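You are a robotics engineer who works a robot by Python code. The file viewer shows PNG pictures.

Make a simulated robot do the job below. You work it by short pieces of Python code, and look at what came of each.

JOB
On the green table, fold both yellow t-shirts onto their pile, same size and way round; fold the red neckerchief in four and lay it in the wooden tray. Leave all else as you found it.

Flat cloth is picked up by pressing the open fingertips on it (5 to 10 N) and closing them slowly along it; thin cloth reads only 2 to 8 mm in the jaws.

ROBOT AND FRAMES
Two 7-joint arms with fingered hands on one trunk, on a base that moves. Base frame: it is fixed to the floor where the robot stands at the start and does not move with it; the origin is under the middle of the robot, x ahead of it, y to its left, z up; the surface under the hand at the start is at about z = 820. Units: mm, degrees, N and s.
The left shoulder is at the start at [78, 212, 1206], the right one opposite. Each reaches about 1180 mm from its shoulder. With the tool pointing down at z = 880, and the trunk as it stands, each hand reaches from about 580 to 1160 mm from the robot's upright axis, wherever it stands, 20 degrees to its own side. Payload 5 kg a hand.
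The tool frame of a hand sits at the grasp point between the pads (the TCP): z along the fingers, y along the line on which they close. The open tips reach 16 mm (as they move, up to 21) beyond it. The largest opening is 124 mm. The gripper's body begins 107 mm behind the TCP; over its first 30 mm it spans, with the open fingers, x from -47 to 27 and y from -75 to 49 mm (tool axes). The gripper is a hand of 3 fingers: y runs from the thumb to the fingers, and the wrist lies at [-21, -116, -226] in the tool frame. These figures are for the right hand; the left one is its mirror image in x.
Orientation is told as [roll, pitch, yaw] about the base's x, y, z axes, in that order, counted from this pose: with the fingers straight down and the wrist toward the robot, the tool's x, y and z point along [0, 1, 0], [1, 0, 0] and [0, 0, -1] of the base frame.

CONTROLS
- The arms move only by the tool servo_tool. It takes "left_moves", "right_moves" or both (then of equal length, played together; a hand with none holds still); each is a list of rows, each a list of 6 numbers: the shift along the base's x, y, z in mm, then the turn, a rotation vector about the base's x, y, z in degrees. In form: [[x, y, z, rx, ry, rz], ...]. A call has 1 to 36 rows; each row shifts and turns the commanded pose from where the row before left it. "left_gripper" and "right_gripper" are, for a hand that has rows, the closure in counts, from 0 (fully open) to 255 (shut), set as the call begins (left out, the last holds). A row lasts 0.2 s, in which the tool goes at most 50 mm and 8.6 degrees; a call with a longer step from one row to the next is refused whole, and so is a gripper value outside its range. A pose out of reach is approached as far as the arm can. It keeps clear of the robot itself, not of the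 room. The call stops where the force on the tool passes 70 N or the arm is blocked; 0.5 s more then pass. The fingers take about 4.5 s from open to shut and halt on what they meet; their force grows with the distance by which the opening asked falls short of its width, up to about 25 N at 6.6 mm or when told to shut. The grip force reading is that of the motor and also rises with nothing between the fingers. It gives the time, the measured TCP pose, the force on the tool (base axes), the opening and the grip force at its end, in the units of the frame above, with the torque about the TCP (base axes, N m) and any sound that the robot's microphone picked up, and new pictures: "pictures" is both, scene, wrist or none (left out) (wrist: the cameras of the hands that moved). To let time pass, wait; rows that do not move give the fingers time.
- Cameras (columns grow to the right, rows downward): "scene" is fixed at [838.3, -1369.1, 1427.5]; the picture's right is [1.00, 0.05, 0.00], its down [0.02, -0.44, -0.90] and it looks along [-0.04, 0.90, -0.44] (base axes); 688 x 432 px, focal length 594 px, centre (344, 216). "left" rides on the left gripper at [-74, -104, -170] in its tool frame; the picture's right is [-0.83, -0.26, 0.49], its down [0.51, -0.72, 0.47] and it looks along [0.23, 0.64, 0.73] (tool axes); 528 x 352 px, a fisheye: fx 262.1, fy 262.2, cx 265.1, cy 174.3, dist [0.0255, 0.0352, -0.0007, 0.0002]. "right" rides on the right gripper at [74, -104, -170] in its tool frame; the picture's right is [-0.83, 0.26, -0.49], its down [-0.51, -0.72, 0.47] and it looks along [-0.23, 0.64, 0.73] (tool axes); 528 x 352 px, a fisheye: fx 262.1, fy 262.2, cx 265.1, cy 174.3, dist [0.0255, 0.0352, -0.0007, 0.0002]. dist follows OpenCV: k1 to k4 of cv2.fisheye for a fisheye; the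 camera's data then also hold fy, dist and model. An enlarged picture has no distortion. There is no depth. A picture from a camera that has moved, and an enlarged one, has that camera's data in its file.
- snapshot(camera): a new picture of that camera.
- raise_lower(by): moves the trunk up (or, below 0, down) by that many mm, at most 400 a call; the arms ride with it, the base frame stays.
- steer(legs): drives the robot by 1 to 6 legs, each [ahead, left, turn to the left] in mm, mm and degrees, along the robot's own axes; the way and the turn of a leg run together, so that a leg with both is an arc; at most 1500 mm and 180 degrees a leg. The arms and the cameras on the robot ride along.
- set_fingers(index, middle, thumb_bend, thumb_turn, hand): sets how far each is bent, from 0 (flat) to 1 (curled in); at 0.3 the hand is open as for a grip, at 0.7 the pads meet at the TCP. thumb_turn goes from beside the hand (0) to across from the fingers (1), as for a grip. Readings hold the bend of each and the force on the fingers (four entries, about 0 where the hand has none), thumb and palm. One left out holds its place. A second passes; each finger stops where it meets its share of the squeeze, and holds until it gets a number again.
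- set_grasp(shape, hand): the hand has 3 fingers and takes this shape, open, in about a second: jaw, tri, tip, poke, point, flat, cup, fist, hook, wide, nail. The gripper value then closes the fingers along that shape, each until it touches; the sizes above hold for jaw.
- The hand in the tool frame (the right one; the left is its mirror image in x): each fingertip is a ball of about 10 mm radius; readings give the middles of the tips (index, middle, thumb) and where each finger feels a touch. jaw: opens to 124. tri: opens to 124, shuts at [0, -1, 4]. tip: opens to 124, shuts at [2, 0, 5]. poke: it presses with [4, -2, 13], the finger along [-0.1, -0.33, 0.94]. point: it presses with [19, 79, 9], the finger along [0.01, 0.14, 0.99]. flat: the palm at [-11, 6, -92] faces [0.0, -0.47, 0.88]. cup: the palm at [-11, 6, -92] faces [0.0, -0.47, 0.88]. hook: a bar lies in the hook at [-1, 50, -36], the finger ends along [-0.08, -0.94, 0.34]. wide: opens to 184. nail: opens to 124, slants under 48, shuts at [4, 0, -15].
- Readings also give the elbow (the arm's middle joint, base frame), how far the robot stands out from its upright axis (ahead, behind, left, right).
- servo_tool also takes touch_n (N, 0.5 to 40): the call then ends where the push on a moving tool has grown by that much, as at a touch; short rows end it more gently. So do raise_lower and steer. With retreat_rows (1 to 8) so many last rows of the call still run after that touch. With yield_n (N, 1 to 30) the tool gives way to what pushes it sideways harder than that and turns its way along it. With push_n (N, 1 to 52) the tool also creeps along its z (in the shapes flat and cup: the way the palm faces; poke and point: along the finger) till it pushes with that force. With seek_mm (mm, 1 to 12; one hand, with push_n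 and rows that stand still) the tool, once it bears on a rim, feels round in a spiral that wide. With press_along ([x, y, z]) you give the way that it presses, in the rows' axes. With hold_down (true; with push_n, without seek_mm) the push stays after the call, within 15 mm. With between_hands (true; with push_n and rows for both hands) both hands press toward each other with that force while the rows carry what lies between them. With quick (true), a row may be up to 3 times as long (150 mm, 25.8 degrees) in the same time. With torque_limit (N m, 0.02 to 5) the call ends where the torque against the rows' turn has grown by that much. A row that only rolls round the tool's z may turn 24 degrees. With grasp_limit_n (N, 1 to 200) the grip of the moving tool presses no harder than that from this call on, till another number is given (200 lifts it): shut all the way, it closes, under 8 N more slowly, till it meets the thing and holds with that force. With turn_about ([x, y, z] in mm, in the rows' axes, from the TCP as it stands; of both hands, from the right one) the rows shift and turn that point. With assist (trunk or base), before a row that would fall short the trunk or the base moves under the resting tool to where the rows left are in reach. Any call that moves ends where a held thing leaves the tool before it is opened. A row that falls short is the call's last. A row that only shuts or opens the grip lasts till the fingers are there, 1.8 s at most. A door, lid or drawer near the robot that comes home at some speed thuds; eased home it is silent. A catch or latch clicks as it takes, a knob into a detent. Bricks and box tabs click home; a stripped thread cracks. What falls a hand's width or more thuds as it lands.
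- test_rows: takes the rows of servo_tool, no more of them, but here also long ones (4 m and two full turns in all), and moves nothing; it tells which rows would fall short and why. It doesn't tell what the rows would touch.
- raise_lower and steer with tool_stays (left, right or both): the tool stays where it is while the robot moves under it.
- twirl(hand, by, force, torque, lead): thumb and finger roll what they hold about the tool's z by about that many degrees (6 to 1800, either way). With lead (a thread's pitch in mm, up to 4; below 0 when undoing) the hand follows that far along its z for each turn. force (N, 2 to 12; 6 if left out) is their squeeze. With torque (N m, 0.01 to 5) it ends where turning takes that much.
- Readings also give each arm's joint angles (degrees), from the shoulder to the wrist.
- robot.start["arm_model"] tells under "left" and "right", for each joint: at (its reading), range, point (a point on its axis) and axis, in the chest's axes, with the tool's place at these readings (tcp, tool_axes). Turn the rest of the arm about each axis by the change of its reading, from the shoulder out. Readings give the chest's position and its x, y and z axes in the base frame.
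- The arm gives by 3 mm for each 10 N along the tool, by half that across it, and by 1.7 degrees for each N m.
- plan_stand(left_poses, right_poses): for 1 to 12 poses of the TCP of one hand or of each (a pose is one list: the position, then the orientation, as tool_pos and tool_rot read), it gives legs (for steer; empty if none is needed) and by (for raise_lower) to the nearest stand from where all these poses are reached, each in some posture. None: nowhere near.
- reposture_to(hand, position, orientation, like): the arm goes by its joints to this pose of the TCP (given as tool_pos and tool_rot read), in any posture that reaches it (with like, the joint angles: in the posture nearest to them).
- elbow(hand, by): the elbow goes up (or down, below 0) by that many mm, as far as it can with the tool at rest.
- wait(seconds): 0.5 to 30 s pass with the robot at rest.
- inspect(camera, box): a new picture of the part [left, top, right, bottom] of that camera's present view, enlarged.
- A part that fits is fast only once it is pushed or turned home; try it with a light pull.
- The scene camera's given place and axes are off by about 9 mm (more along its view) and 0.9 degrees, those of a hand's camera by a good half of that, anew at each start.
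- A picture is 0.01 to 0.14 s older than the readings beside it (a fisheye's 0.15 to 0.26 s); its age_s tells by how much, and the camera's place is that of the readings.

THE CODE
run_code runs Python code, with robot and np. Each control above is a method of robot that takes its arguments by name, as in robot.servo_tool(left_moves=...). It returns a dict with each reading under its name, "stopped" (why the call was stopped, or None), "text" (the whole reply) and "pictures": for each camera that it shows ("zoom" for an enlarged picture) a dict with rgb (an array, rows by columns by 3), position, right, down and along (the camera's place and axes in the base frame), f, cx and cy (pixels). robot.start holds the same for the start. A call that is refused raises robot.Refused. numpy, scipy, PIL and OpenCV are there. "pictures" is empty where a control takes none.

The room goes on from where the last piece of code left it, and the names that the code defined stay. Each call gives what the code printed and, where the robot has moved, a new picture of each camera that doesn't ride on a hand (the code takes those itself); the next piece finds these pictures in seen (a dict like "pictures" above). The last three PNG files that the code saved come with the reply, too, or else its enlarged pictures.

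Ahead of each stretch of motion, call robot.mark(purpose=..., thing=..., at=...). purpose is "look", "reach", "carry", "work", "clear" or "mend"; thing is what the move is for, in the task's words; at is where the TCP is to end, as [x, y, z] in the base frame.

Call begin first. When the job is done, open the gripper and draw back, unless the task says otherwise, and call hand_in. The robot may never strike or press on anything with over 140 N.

Request:
begin()

```text
The code runs in /workdir/runs/start0.
time: 0.0
left_tool_pos: [681.3, 121.7, 935.5]
left_tool_rot: [0.0, 0.3, -0.4]
left_contact_force: [0.0, 0.0, 0.0]
left_moment: [0.0, 0.0, 0.0]
left_grip_width: 123.7
left_grip_force: 0.0
left_shape: jaw
left_bend: [0.3, 0.3, 0.3, 0.97]
left_finger forces: [0.0, 0.1, 0.1, 0.1, 0.0, 0.1]
left_fingertips: [[-8.9, 70.2, 4.0], [15.8, 71.9, 5.1], [0.0, -72.1, 2.0]]
left_joint angles: [58.5, 9.1, -15.2, 124.2, 7.5, -113.9, 19.2]
left_elbow: [337.1, 278.0, 807.1]
right_tool_pos: [627.0, -548.3, 1049.6]
right_tool_rot: [0.0, 0.5, -0.3]
right_contact_force: [0.0, 0.0, 0.0]
right_moment: [0.0, 0.0, 0.0]
right_grip_width: 123.7
right_grip_force: 0.0
right_shape: jaw
right_bend: [0.3, 0.3, 0.3, 0.97]
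right_finger forces: [0.0, 0.0, 0.1, 0.0, 0.0, 0.1]
right_fingertips: [[8.9, 71.8, 4.4], [-16.2, 71.9, 5.2], [0.5, -72.6, 1.9]]
right_joint angles: [22.5, 82.2, 22.0, 113.2, 75.5, -72.5, 21.4]
right_elbow: [105.1, -688.0, 1150.9]
trunk travel left (down, up): [-401.0, 163.0]
robot x, y, heading: [-0.4, 1.4, 0.0]
stands out: [780.0, 270.0, 350.0, 770.0]
chest position: [61.0, -0.1, 1215.7]
chest axes: [[0.869, 0.0, -0.4949], [0.0, 1.0, 0.0], [0.4949, 0.0, 0.869]]
at 0 s; pictures: scene
```

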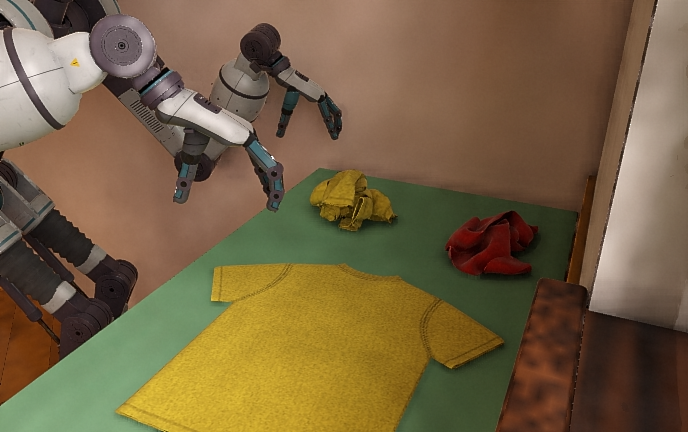

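```python
from PIL import Image
import cv2, json
print(robot.start.keys())
print(json.dumps(robot.start['arm_model'],default=str)[:3000])
def save(p,name,s=1):
    im=Image.fromarray(p['rgb'])
    if s!=1: im=im.resize((int(im.width*s),int(im.height*s)),Image.LANCZOS)
    im.save(name)
P={}
for c in ['scene','left','right']:
    r=robot.snapshot(camera=c)
    p=r['pictures'][c]; P[c]=p
    print(c,{k:v for k,v in p.items() if k!='rgb'})
    save(p,c+'.png',2)
```

```text
dict_keys(['stopped', 'text', 'time', 'left_tool_pos', 'left_tool_rot', 'left_contact_force', 'left_moment', 'left_grip_width', 'left_grip_force', 'left_shape', 'left_bend', 'left_finger forces', 'left_fingertips', 'left_joint angles', 'left_elbow', 'right_tool_pos', 'right_tool_rot', 'right_contact_force', 'right_moment', 'right_grip_width', 'right_grip_force', 'right_shape', 'right_bend', 'right_finger forces', 'right_fingertips', 'right_joint angles', 'right_elbow', 'trunk travel left (down, up)', 'robot x, y, heading', 'stands out', 'chest position', 'chest axes', 'pictures', 'arm_model'])
{"left": {"at": [58.51, 9.09, -15.19, 124.2, 7.47, -113.93, 19.17], "range": [[-66.0, 170.0], [-23.0, 147.0], [-147.0, 147.0], [2.0, 144.0], [-164.0, 164.0], [-115.0, 115.0], [-172.0, 172.0]], "point": [[20.0, 127.9, 0.0], [20.0, 211.7, 0.0], [140.8, 234.4, -74.0], [442.2, 278.0, -218.0], [474.2, 234.7, -82.5], [466.0, 143.7, 203.6], [516.4, 143.5, 181.5]], "axis": [[0.0, -1.0, 0.0], [0.5223, 0.0, 0.8528], [-0.8421, -0.1579, 0.5158], [-0.0069, -0.9529, -0.3031], [0.0273, 0.3028, -0.9527], [-0.1367, -0.9429, -0.3036], [-0.9162, 0.0038, 0.4008]], "slides": [false, false, false, false, false, false, false], "tcp": [677.4, 121.6, 63.8], "tool_axes": [[0.0054, 1.0, 0.0029], [0.8714, -0.0061, 0.4905], [0.4905, -0.0001,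 -0.8714]]}, "right": {"at": [22.52, 82.24, 22.04, 113.23, 75.48, -72.5, 21.41], "range": [[-66.0, 170.0], [-23.0, 147.0], [-147.0, 147.0], [2.0, 144.0], [-164.0, 164.0], [-115.0, 115.0], [-172.0, 172.0]], "point": [[20.0, -128.0, 0.0], [20.0, -211.7, 0.0], [27.4, -353.9, -17.9], [70.4, -687.6, -34.6], [172.0, -672.4, 68.8], [362.9, -569.0, 276.4], [413.2, -569.2, 254.1]], "axis": [[0.0, -1.0, 0.0], [-0.9237, 0.0, -0.3831], [0.0517, -0.9908, -0.1248], [-0.6984, -0.1252, 0.7047], [0.6356, 0.3442, 0.6911], [0.1435, -0.9322, 0.3323], [0.9146, -0.0033, -0.4043]], "slides": [false, false, false, false, false, false, false], "tcp": [573.9, -548.3, 135.9], "tool_axes": [[0.0044, 1.0, 0.0017], [0.8733, -0.0047, 0.4872], [0.4872, -0.0006, -0.8733]]}}
scene {'position': array([  838.3, -1369.1,  1427.5]), 'right': array([0.9989, 0.0459, 0.    ]), 'down': array([ 0.0203, -0.4407, -0.8974]), 'along': array([-0.0412,  0.8965, -0.4412]), 'f': 593.5, 'cx': 344.0, 'cy': 216.0, 'age_s': 0.033}
left {'position': array([ 577.1,   48.4, 1107.1]), 'right': array([-0.2702, -0.8277, -0.4918]), 'down': array([-0.7212,  0.5124, -0.4661]), 'along': array([ 0.6379,  0.2288, -0.7354]), 'f': 262.1, 'cx': 265.1, 'cy': 174.3, 'fy': 262.2, 'dist': array([ 0.0255,  0.0352, -0.0007,  0.0002]), 'model': 'fisheye', 'age_s': 0.172}
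right {'position': array([ 524.9, -472.4, 1220.8]), 'right': array([ 0.2625, -0.832 ,  0.4888]), 'down': array([-0.7289, -0.5028, -0.4646]), 'along': array([ 0.6323, -0.2343, -0.7384]), 'f': 262.1, 'cx': 265.1, 'cy': 174.3, 'fy': 262.2, 'dist': array([ 0.0255,  0.0352, -0.0007,  0.0002]), 'model': 'fisheye', 'age_s': 0.198}
at 0 s; pictures: scene.png, left.png, right.png
```

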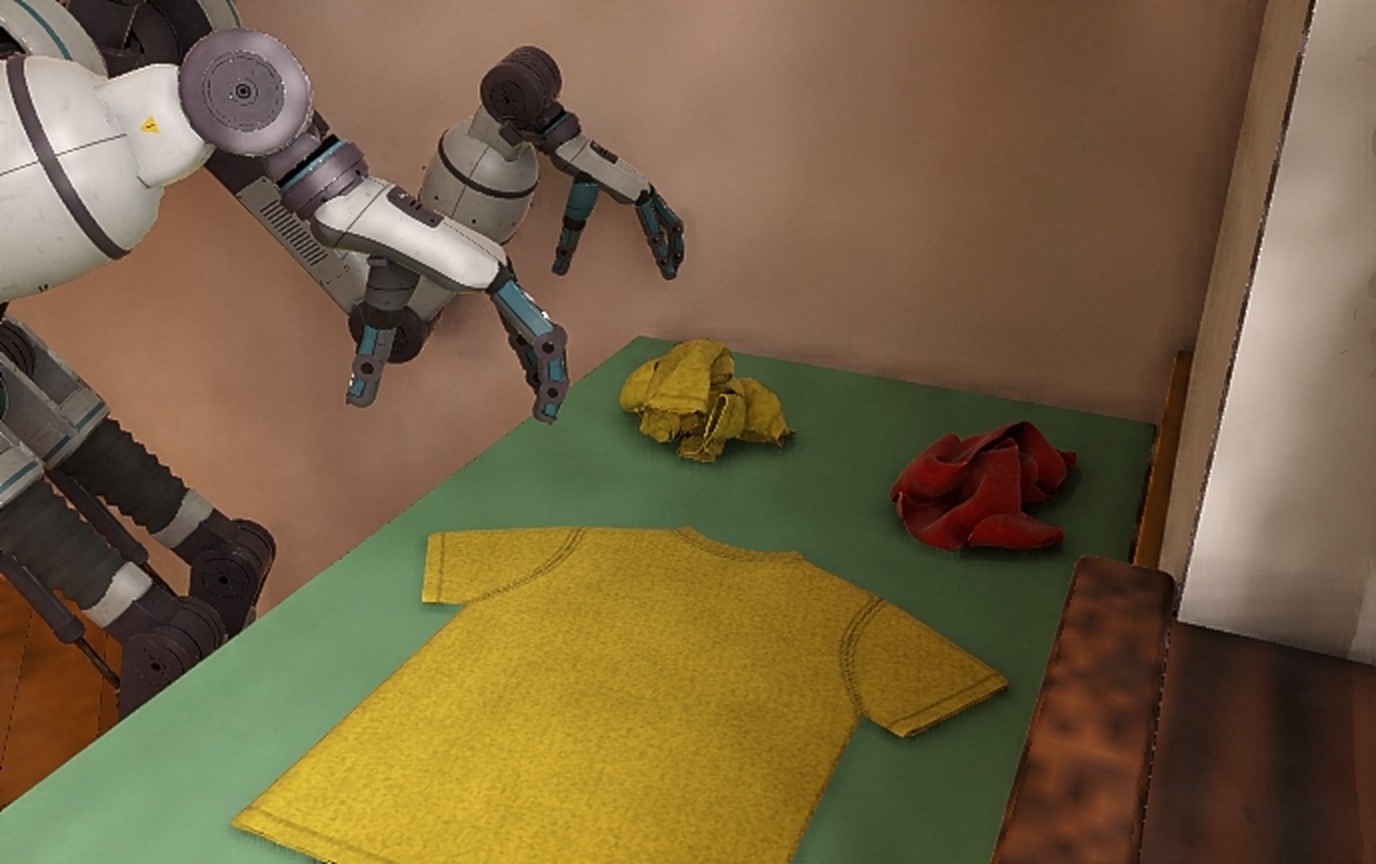

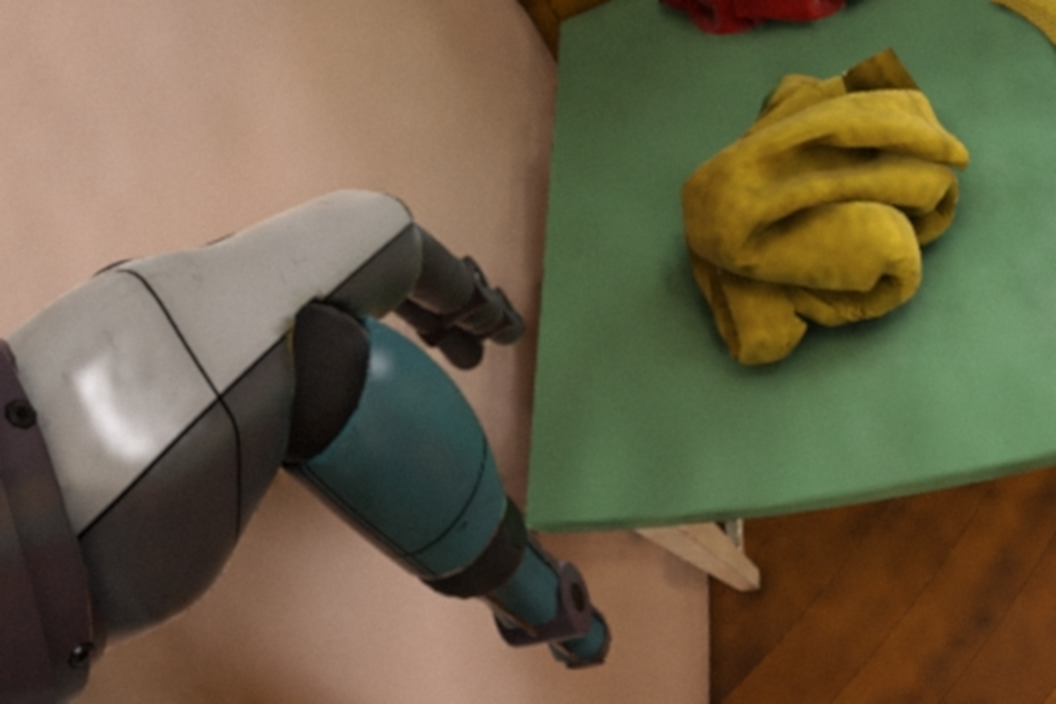

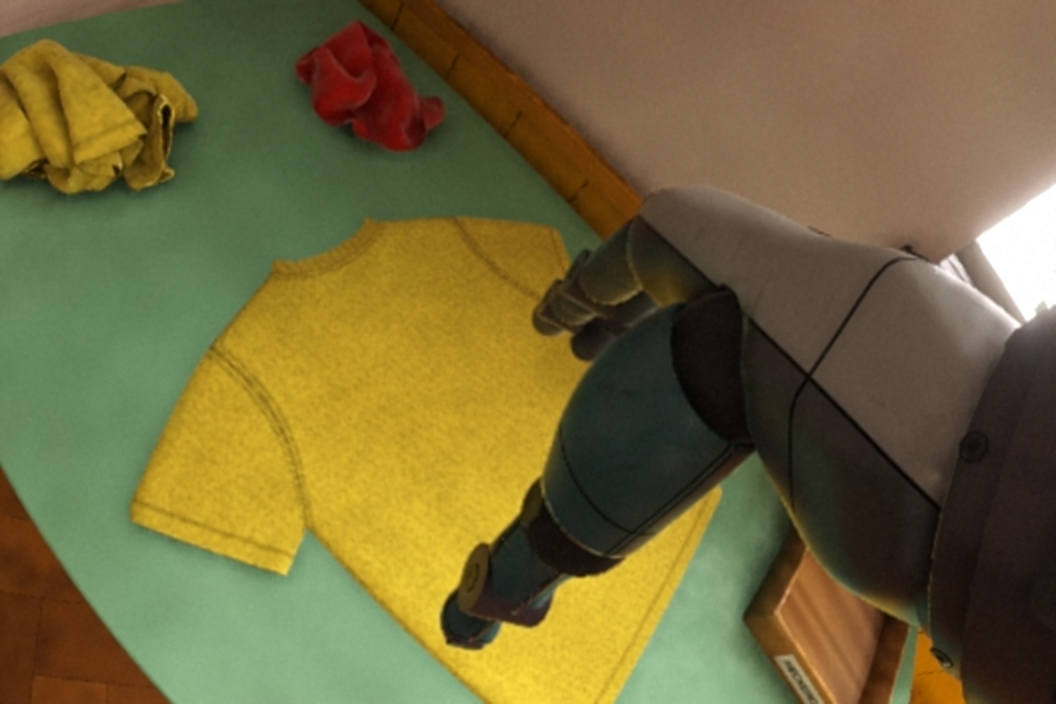

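```python
from scipy.spatial.transform import Rotation as Rot
def proj(p,X):
    X=np.asarray(X,float)
    d=X-np.asarray(p['position'])
    x=d@np.asarray(p['right']); y=d@np.asarray(p['down']); z=d@np.asarray(p['along'])
    if p.get('model')=='fisheye':
        r=np.hypot(x,y); th=np.arctan2(r,z); k=p['dist']
        td=th*(1+k[0]*th**2+k[1]*th**4+k[2]*th**6+k[3]*th**8)
        s=td/np.maximum(r,1e-9)
        u=p['cx']+p['f']*x*s; v=p['cy']+p['fy']*y*s
        ok=th<1.35
    else:
        u=p['cx']+p['f']*x/np.where(z>1,z,1); v=p['cy']+p.get('fy',p['f'])*y/np.where(z>1,z,1); ok=z>1
    return np.stack([np.where(ok,u,-999),np.where(ok,v,-999)],-1)
def ray(p,u,v):
    a=(u-p['cx'])/p['f']; b=(v-p['cy'])/p.get('fy',p['f'])
    if p.get('model')=='fisheye':
        td=np.hypot(a,b); th=td; k=p['dist']
        for _ in range(30):
            f=th*(1+k[0]*th**2+k[1]*th**4+k[2]*th**6+k[3]*th**8)-td
            df=1+3*k[0]*th**2+5*k[1]*th**4+7*k[2]*th**6+9*k[3]*th**8
            th-=f/df
        s=np.sin(th)/max(td,1e-9); c=[a*s,b*s,np.cos(th)]
    else: c=[a,b,1]
    d=c[0]*np.asarray(p['right'])+c[1]*np.asarray(p['down'])+c[2]*np.asarray(p['along'])
    return d/np.linalg.norm(d)
def hit(p,u,v,z=820):
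    d=ray(p,u,v); o=np.asarray(p['position']); return o+d*(z-o[2])/d[2]
def tri(obs):
    A=np.zeros((3,3)); b=np.zeros(3)
    for p,u,v in obs:
        d=ray(p,u,v); M=np.eye(3)-np.outer(d,d); A+=M; b+=M@np.asarray(p['position'])
    X=np.linalg.solve(A,b)
    return X,[round(float(np.linalg.norm(np.cross(X-np.asarray(p['position']),ray(p,u,v)))),1) for p,u,v in obs]
def ortho(p,name=None,xr=(400,1400),yr=(-1400,300),s=0.8,z=820,grid=100,marks=()):
    # up = +x, left = +y
    W=int((yr[1]-yr[0])*s); H=int((xr[1]-xr[0])*s)
    cc,rr=np.meshgrid(np.arange(W),np.arange(H))
    X=np.stack([xr[1]-rr/s,yr[1]-cc/s,np.full(cc.shape,z,float)],-1)
    uv=proj(p,X).astype(np.float32)
    im=cv2.remap(p['rgb'],uv[...,0],uv[...,1],cv2.INTER_CUBIC)
    raw=im.copy()
    if grid:
        ov=im.copy()
        for x in range(int(np.ceil(xr[0]/grid))*grid,xr[1]+1,grid):
            r=int(round((xr[1]-x)*s)); cv2.line(ov,(0,r),(W,r),(255,255,255),1)
        for y in range(int(np.ceil(yr[0]/grid))*grid,yr[1]+1,grid):
            c=int(round((yr[1]-y)*s)); cv2.line(ov,(c,0),(c,H),(255,255,255),1)
        im=cv2.addWeighted(ov,0.3,im,0.7,0)
        for x in range(int(np.ceil(xr[0]/grid))*grid,xr[1]+1,grid):
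            r=int(round((xr[1]-x)*s)); cv2.putText(im,str(x),(2,r-2),0,0.42,(0,255,255),1)
        for y in range(int(np.ceil(yr[0]/grid))*grid,yr[1]+1,grid):
            c=int(round((yr[1]-y)*s)); cv2.putText(im,str(y),(c+2,12),0,0.42,(0,255,255),1)
    for m in marks:
        cv2.circle(im,(int(round((yr[1]-m[1])*s)),int(round((xr[1]-m[0])*s))),4,(255,0,255),1)
    if name: Image.fromarray(im).save(name)
    return im if grid else raw
ortho(P['scene'],'o1.png');ortho(P['right'],'o2.png');ortho(P['left'],'o3.png')
```

```text
at 0 s; pictures: o1.png, o2.png, o3.png
```

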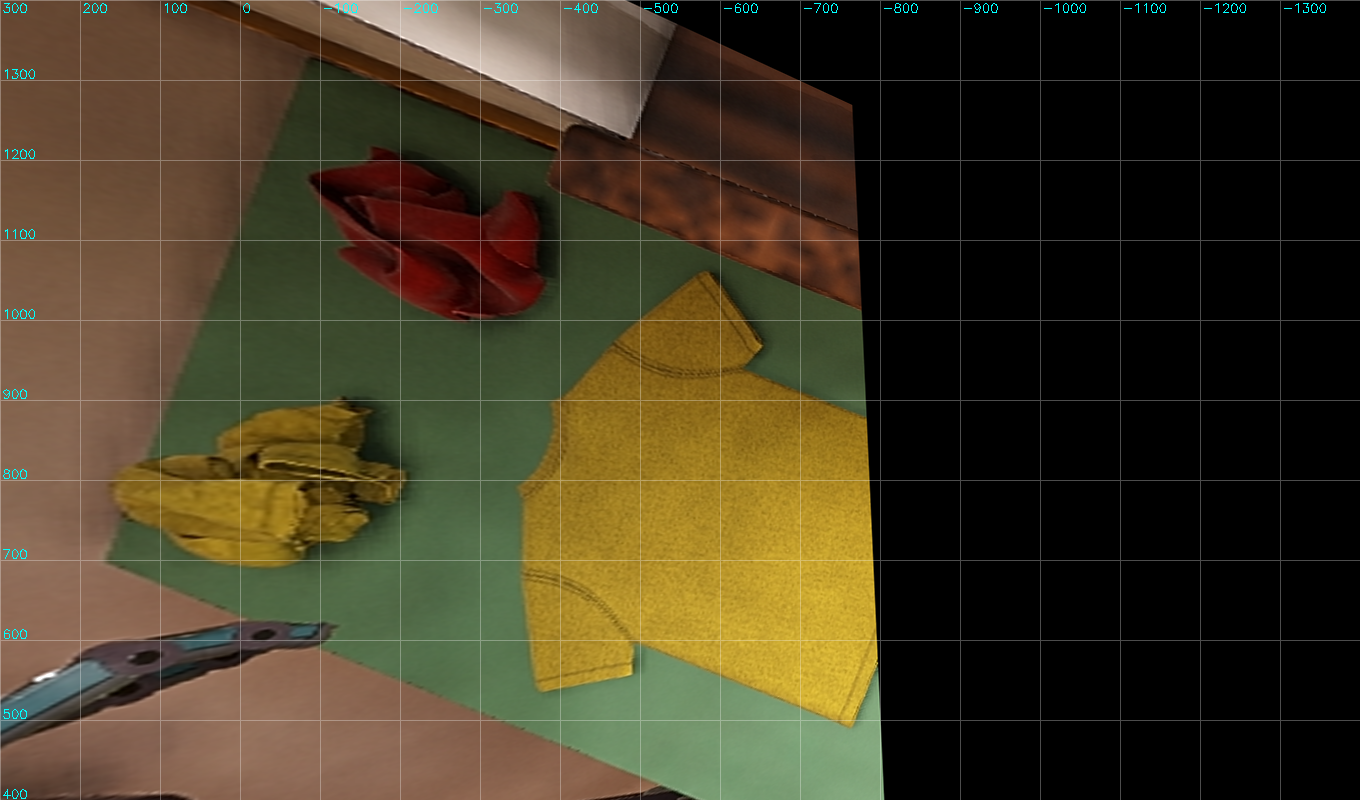

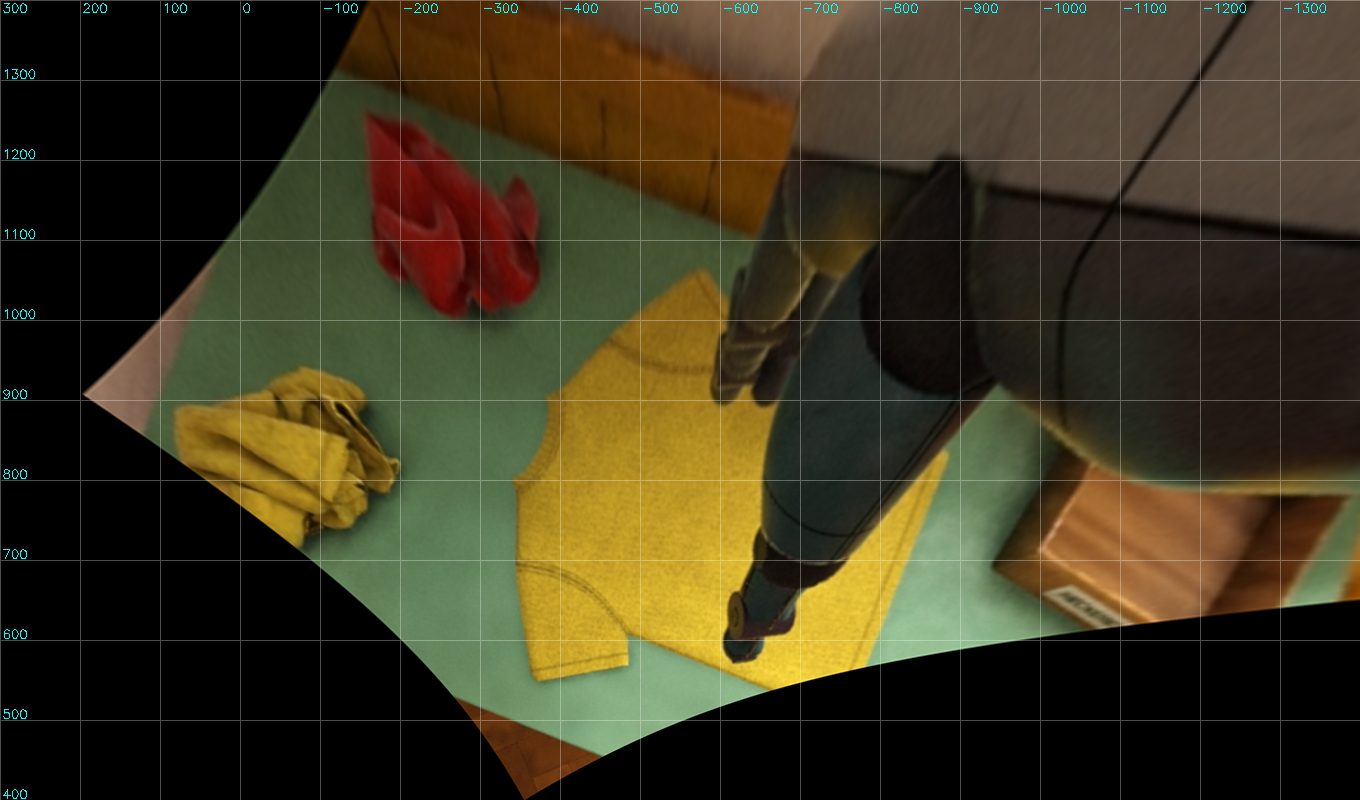

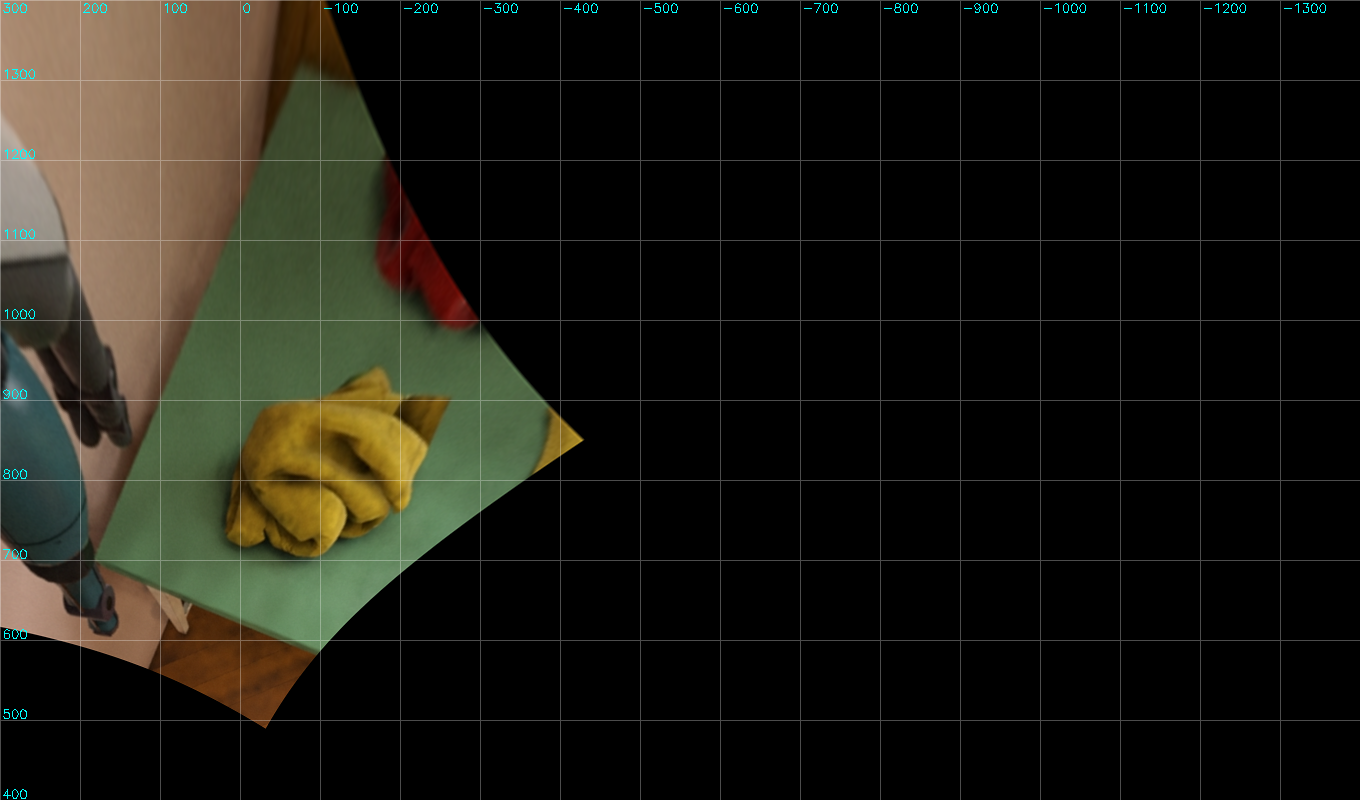

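```python
r=robot.inspect(camera='right',box=[350,240,528,352]); save(r['pictures']['zoom'],'z1.png'); print(r['pictures']['zoom']['rgb'].shape)
r=robot.inspect(camera='scene',box=[295,155,415,240]); save(r['pictures']['zoom'],'z2.png')
r=robot.inspect(camera='scene',box=[430,195,550,285]); save(r['pictures']['zoom'],'z3.png')
print({k:v for k,v in r['pictures']['zoom'].items() if k!='rgb'})
```

```text
(528, 528, 3)
{'position': array([  838.3, -1369.1,  1427.5]), 'right': array([0.9989, 0.0459, 0.    ]), 'down': array([ 0.0203, -0.4407, -0.8974]), 'along': array([-0.0412,  0.8965, -0.4412]), 'f': 2848.6, 'cx': -356.8, 'cy': 100.8, 'age_s': 0.033}
at 0 s; pictures: z1.png, z2.png, z3.png
```

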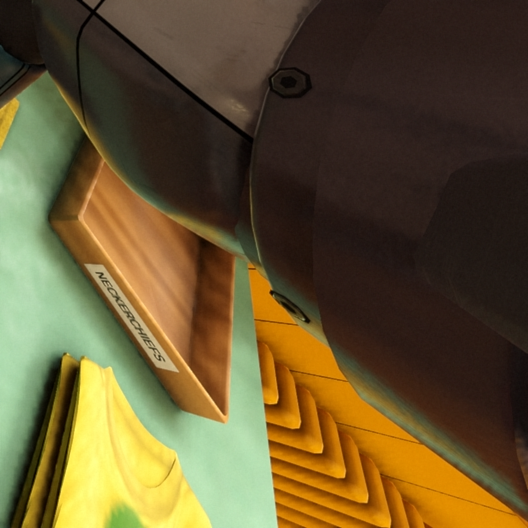

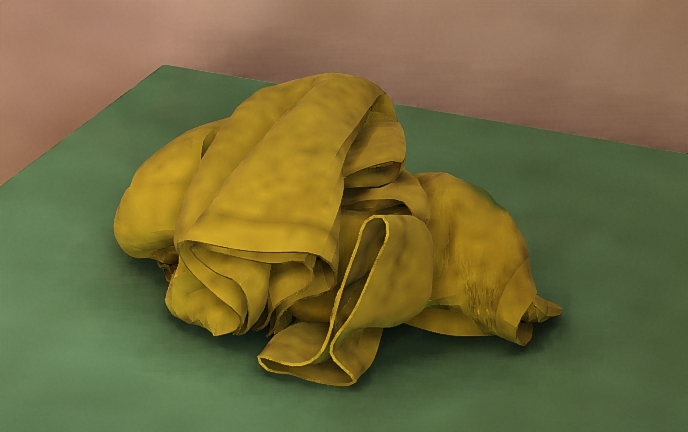

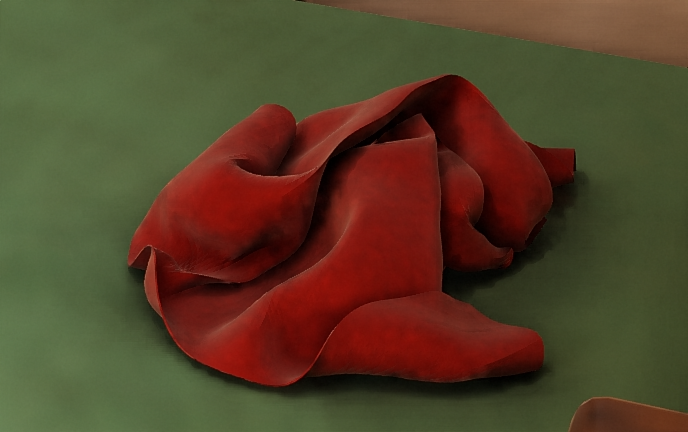

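```python
Z=[]
for i,b in enumerate([[300,300,528,352],[380,330,480,352],[200,250,528,352]]):
    try:
        r=robot.inspect(camera='right',box=b); p=r['pictures']['zoom']; Z.append(p); save(p,f'z{i+1}.png',1.5); print({k:v for k,v in p.items() if k!='rgb'})
    except Exception as e: print(e)
```

```text
{'position': array([ 524.9, -472.4, 1220.8]), 'right': array([ 0.2625, -0.832 ,  0.4888]), 'down': array([-0.7289, -0.5028, -0.4646]), 'along': array([ 0.6323, -0.2343, -0.7384]), 'f': 341.2, 'cx': -49.3, 'cy': -19.5, 'age_s': 0.198}
{'position': array([ 524.9, -472.4, 1220.8]), 'right': array([ 0.2625, -0.832 ,  0.4888]), 'down': array([-0.7289, -0.5028, -0.4646]), 'along': array([ 0.6323, -0.2343, -0.7384]), 'f': 770.6, 'cx': -402.8, 'cy': -393.6, 'age_s': 0.198}
{'position': array([ 524.9, -472.4, 1220.8]), 'right': array([ 0.2625, -0.832 ,  0.4888]), 'down': array([-0.7289, -0.5028, -0.4646]), 'along': array([ 0.6323, -0.2343, -0.7384]), 'f': 265.9, 'cx': 77.9, 'cy': 71.7, 'age_s': 0.198}
at 0 s; pictures: z1.png, z2.png, z3.png
```

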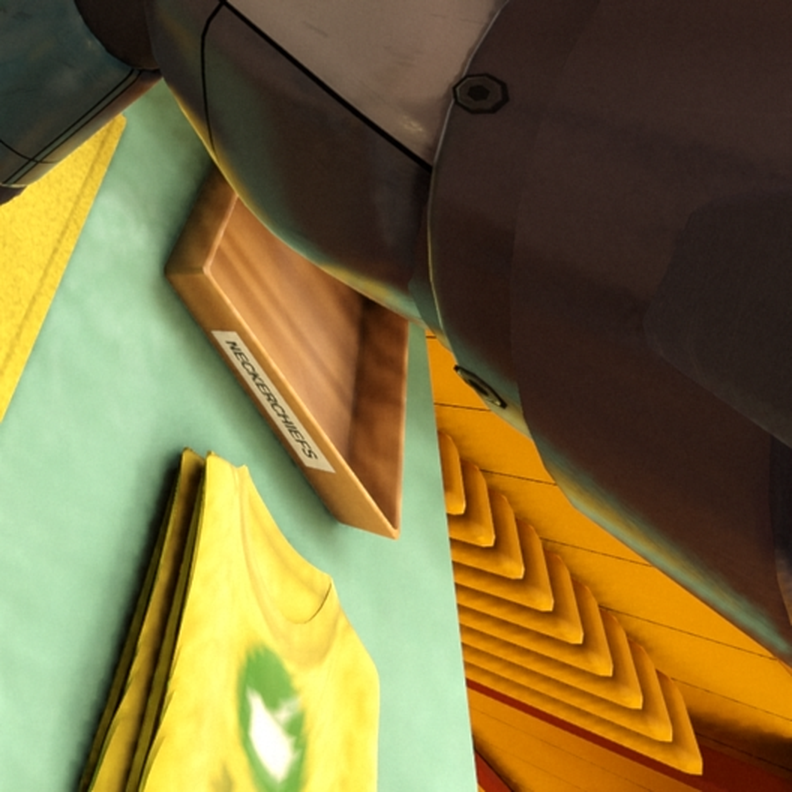

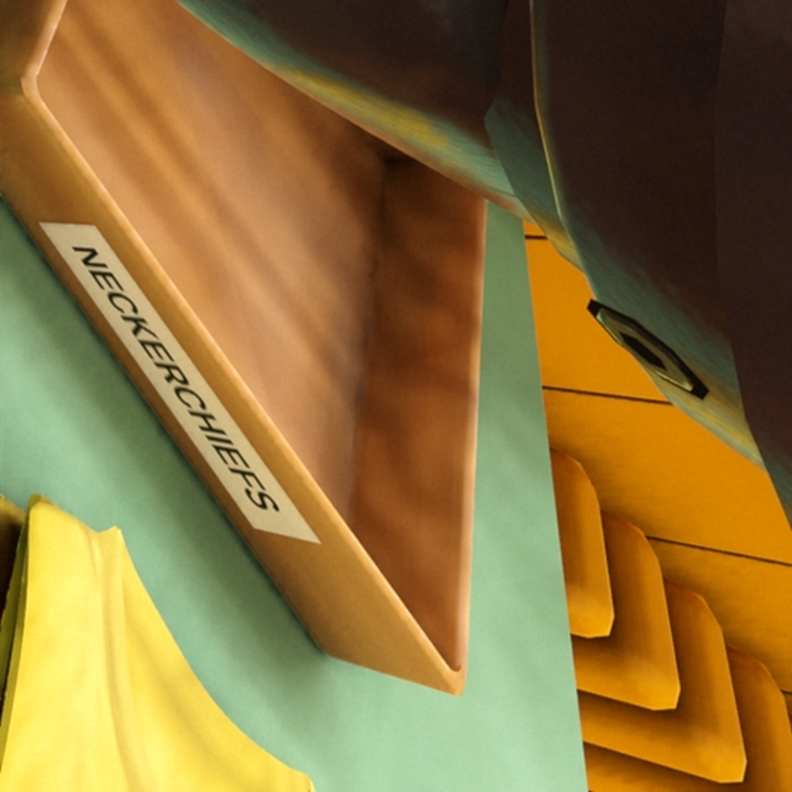

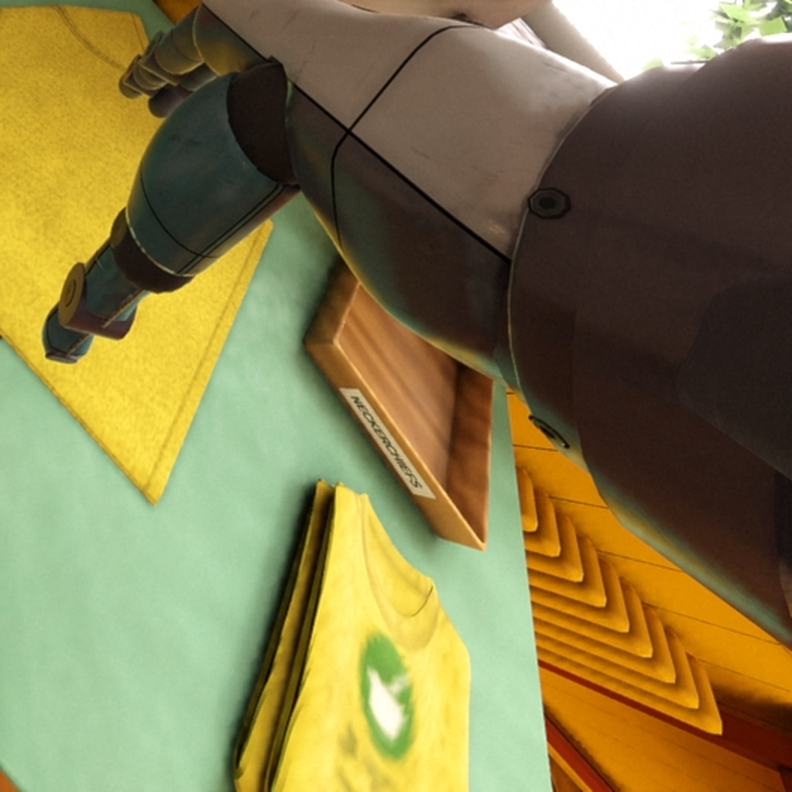

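```python
r=robot.inspect(camera='right',box=[0,340,528,352]); pw=r['pictures']['zoom']; save(pw,'z1.png',1.5); print({k:v for k,v in pw.items() if k!='rgb'})
# table frame
ps=P['scene']
for nm,(u,v) in dict(fl=(320,168),bl=(578,212),fr=(0,405)).items(): print(nm,hit(ps,u,v).round())
ortho(pw,'o1.png',xr=(0,1100),yr=(-1400,-300),s=0.9)
ortho(Z[2],'o2.png',xr=(200,900),yr=(-1300,-600),s=1.3,z=845)
```

```text
{'position': array([ 524.9, -472.4, 1220.8]), 'right': array([ 0.2625, -0.832 ,  0.4888]), 'down': array([-0.7289, -0.5028, -0.4646]), 'along': array([ 0.6323, -0.2343, -0.7384]), 'f': 137.6, 'cx': 294.9, 'cy': 232.6, 'age_s': 0.198}
fl [701. 164. 820.]
bl [1330.  -88.  820.]
fr [ 325. -759.  820.]
at 0 s; pictures: z1.png, o1.png, o2.png
```

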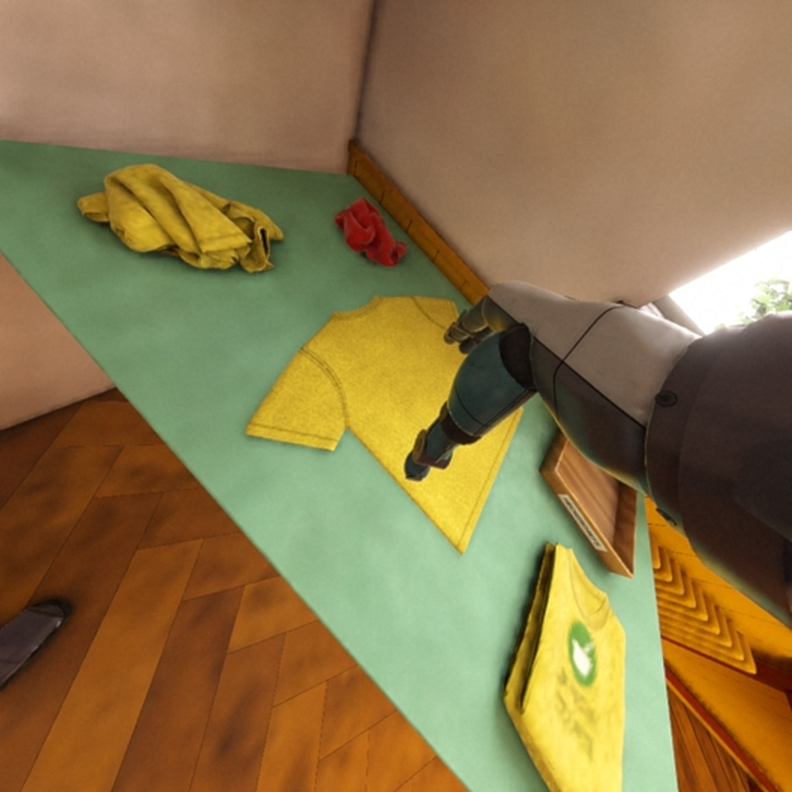

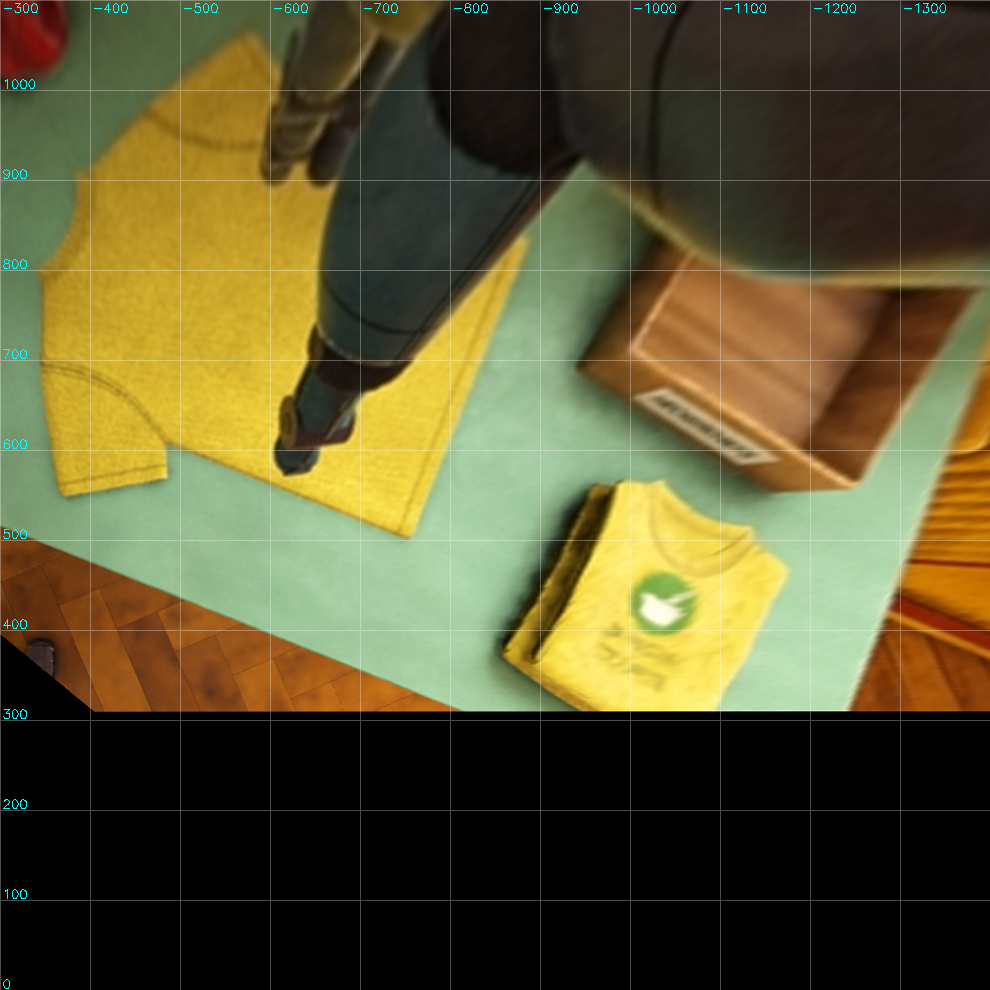

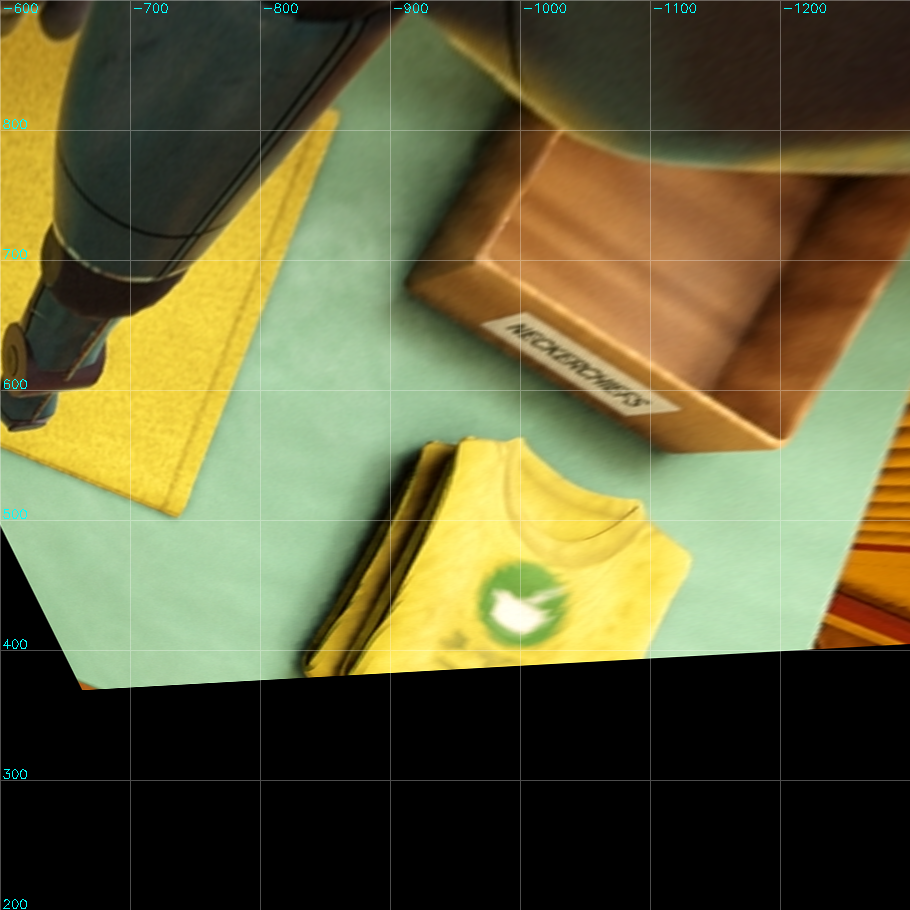

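```python
r=robot.inspect(camera='left',box=[0,0,528,352]); pl=r['pictures']['zoom']; save(pl,'z1.png',1.5); print({k:v for k,v in pl.items() if k!='rgb'})
r=robot.inspect(camera='right',box=[0,0,528,20]); pr2=r['pictures']['zoom']; save(pr2,'z2.png',1.5); print({k:v for k,v in pr2.items() if k!='rgb'})
r=robot.inspect(camera='left',box=[520,0,528,352]); pl2=r['pictures']['zoom']; save(pl2,'z3.png',1.5); print({k:v for k,v in pl2.items() if k!='rgb'})
```

```text
{'position': array([ 577.1,   48.4, 1107.1]), 'right': array([-0.2702, -0.8277, -0.4918]), 'down': array([-0.7212,  0.5124, -0.4661]), 'along': array([ 0.6379,  0.2288, -0.7354]), 'f': 137.6, 'cx': 294.9, 'cy': 232.6, 'age_s': 0.172}
{'position': array([ 524.9, -472.4, 1220.8]), 'right': array([ 0.2625, -0.832 ,  0.4888]), 'down': array([-0.7289, -0.5028, -0.4646]), 'along': array([ 0.6323, -0.2343, -0.7384]), 'f': 156.0, 'cx': 265.8, 'cy': 334.4, 'age_s': 0.198}
{'position': array([ 577.1,   48.4, 1107.1]), 'right': array([-0.2702, -0.8277, -0.4918]), 'down': array([-0.7212,  0.5124, -0.4661]), 'along': array([ 0.6379,  0.2288, -0.7354]), 'f': 234.1, 'cx': 25.8, 'cy': 260.3, 'age_s': 0.172}
at 0 s; pictures: z1.png, z2.png, z3.png
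```

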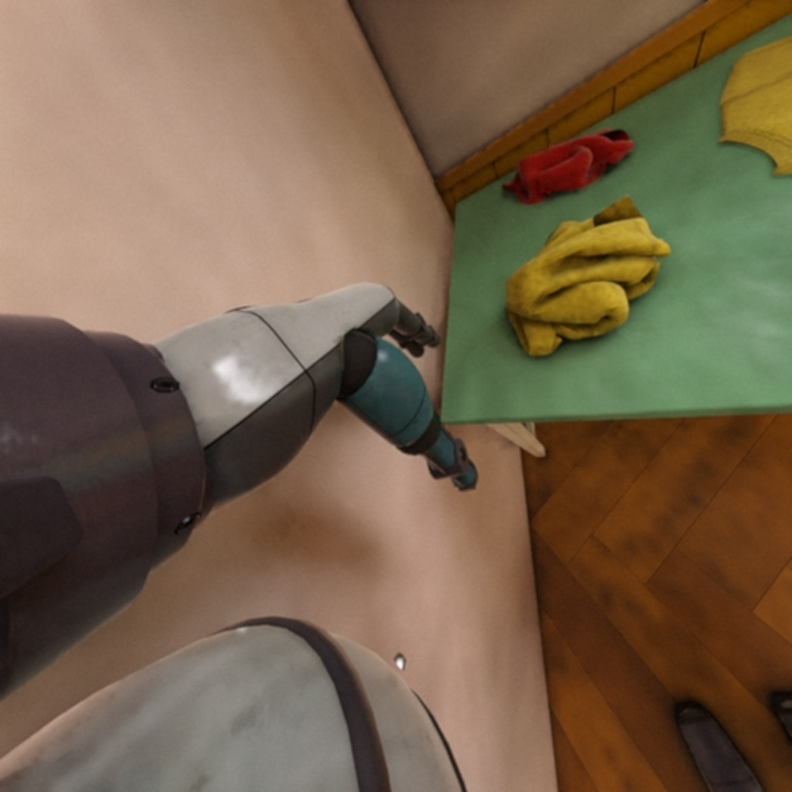

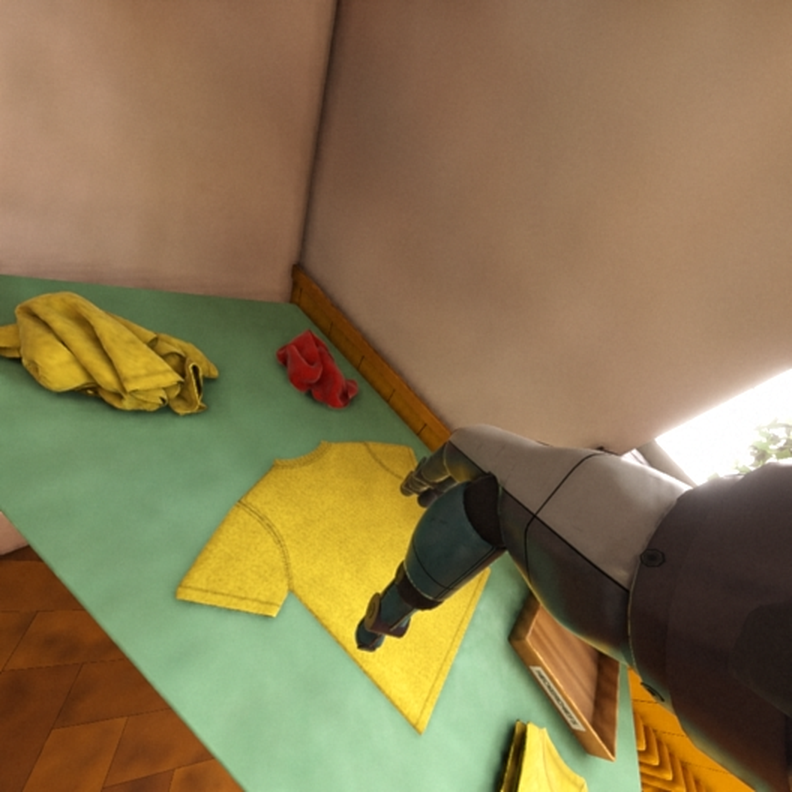

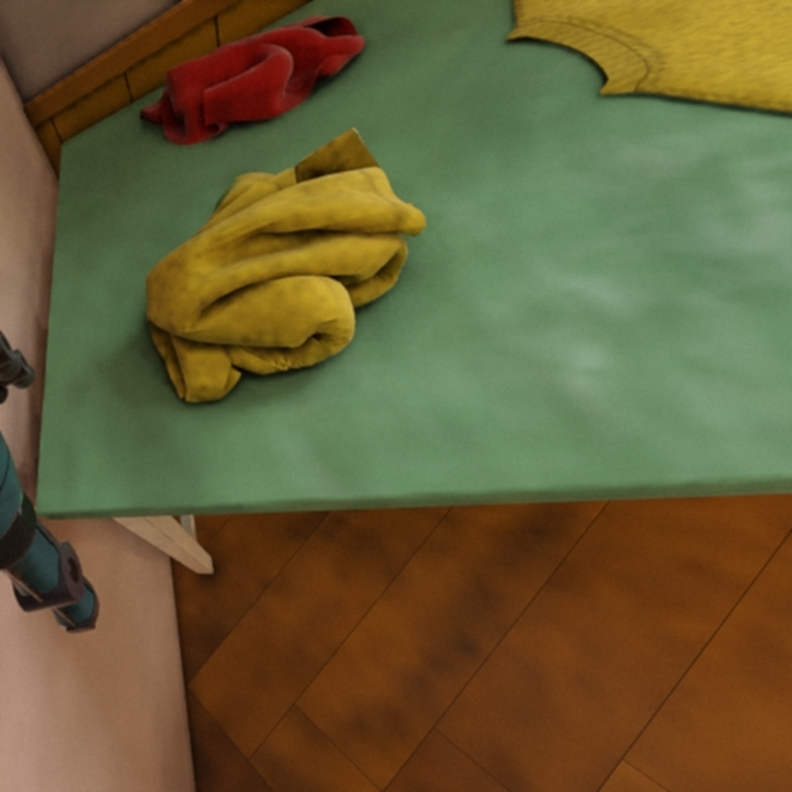

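```python
TH=np.radians(-22.0)
RT=np.array([[np.cos(TH),-np.sin(TH),0],[np.sin(TH),np.cos(TH),0],[0,0,1]])  # table->base
def toT(X): return np.asarray(X,float)@RT
def toB(X): return np.asarray(X,float)@RT.T
def camT(p):
    q=dict(p)
    for k in ['position','right','down','along']: q[k]=toT(p[k])
    return q
s=1.5
print('wall floor',toT(hit(pl,522/s,460/s,0)),toT(hit(pl,556/s,780/s,0)))
print('corner rail',[toT(tri([(pl,436/s,180/s),(pr2,294/s,265/s)])[0])],tri([(pl,436/s,180/s),(pr2,294/s,265/s)])[1])
X,e=tri([(pl,436/s,180/s),(ps,1178/2,351/2)]);print(toT(X),e)
X,e=tri([(pr2,294/s,265/s),(ps,1178/2,351/2)]);print(toT(X),e)
print('scene cam',toT(ps['position']))
print('feet',toT(hit(pl,688/s,703/s,30)),toT(hit(pl,785/s,695/s,30)))
print('leg',toT(hit(pl2,208/s,573/s,0)))
for nm,pp,u,v in [('FL',pl2,37/s,513/s),('F',pl2,790/s,488/s),('BL',pl2,62/s,143/s),('Fr',pw,470/s,790/s),('Fr',pw,0,252/s),('R',pw,676/s,790/s),('R',pw,645/s,500/s)]:
    print(nm,toT(hit(pp,u,v)).round())
for z in [850,900,950,1000]:
    print('sill',z,toT(hit(ps,1080/2,558/2,z)).round(),toT(hit(ps,1178/2,620/2,z)).round())
ortho(camT(ps),'o1.png',xr=(500,1350),yr=(-750,500),s=1.0)
ortho(camT(pw),'o2.png',xr=(500,1350),yr=(-1100,500),s=0.8)
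```

```text
wall floor [578.56604312 473.98849661   0.        ] [-187.13758007  485.20269106    0.        ]
corner rail [array([1260.33074937,  452.46045246,  901.34846635])] [2.7, 2.7]
[1273.96016121  456.05193699  896.9183146 ] [2.2, 2.2]
[1274.30331386  468.52043014  895.73752621] [1.1, 1.1]
scene cam [1290.13211233 -955.37470803 1427.5       ]
feet [ 59.81470581 143.63257928  30.        ] [129.86796805 -37.74948846  30.        ]
leg [596.2628126  387.58204923   0.        ]
FL [583. 430. 820.]
F [576.  59. 820.]
BL [1246.  424.  820.]
Fr [ 593. -638.  820.]
Fr [590. 221. 820.]
R [  752. -1031.   820.]
R [ 1241. -1033.   820.]
sill 850 [1232.   25.  850.] [1320.  -40.  850.]
sill 900 [1237.  -60.  900.] [1318. -120.  900.]
sill 950 [1242. -145.  950.] [1315. -199.  950.]
sill 1000 [1247. -230. 1000.] [1312. -278. 1000.]
at 0 s; pictures: o1.png, o2.png
```

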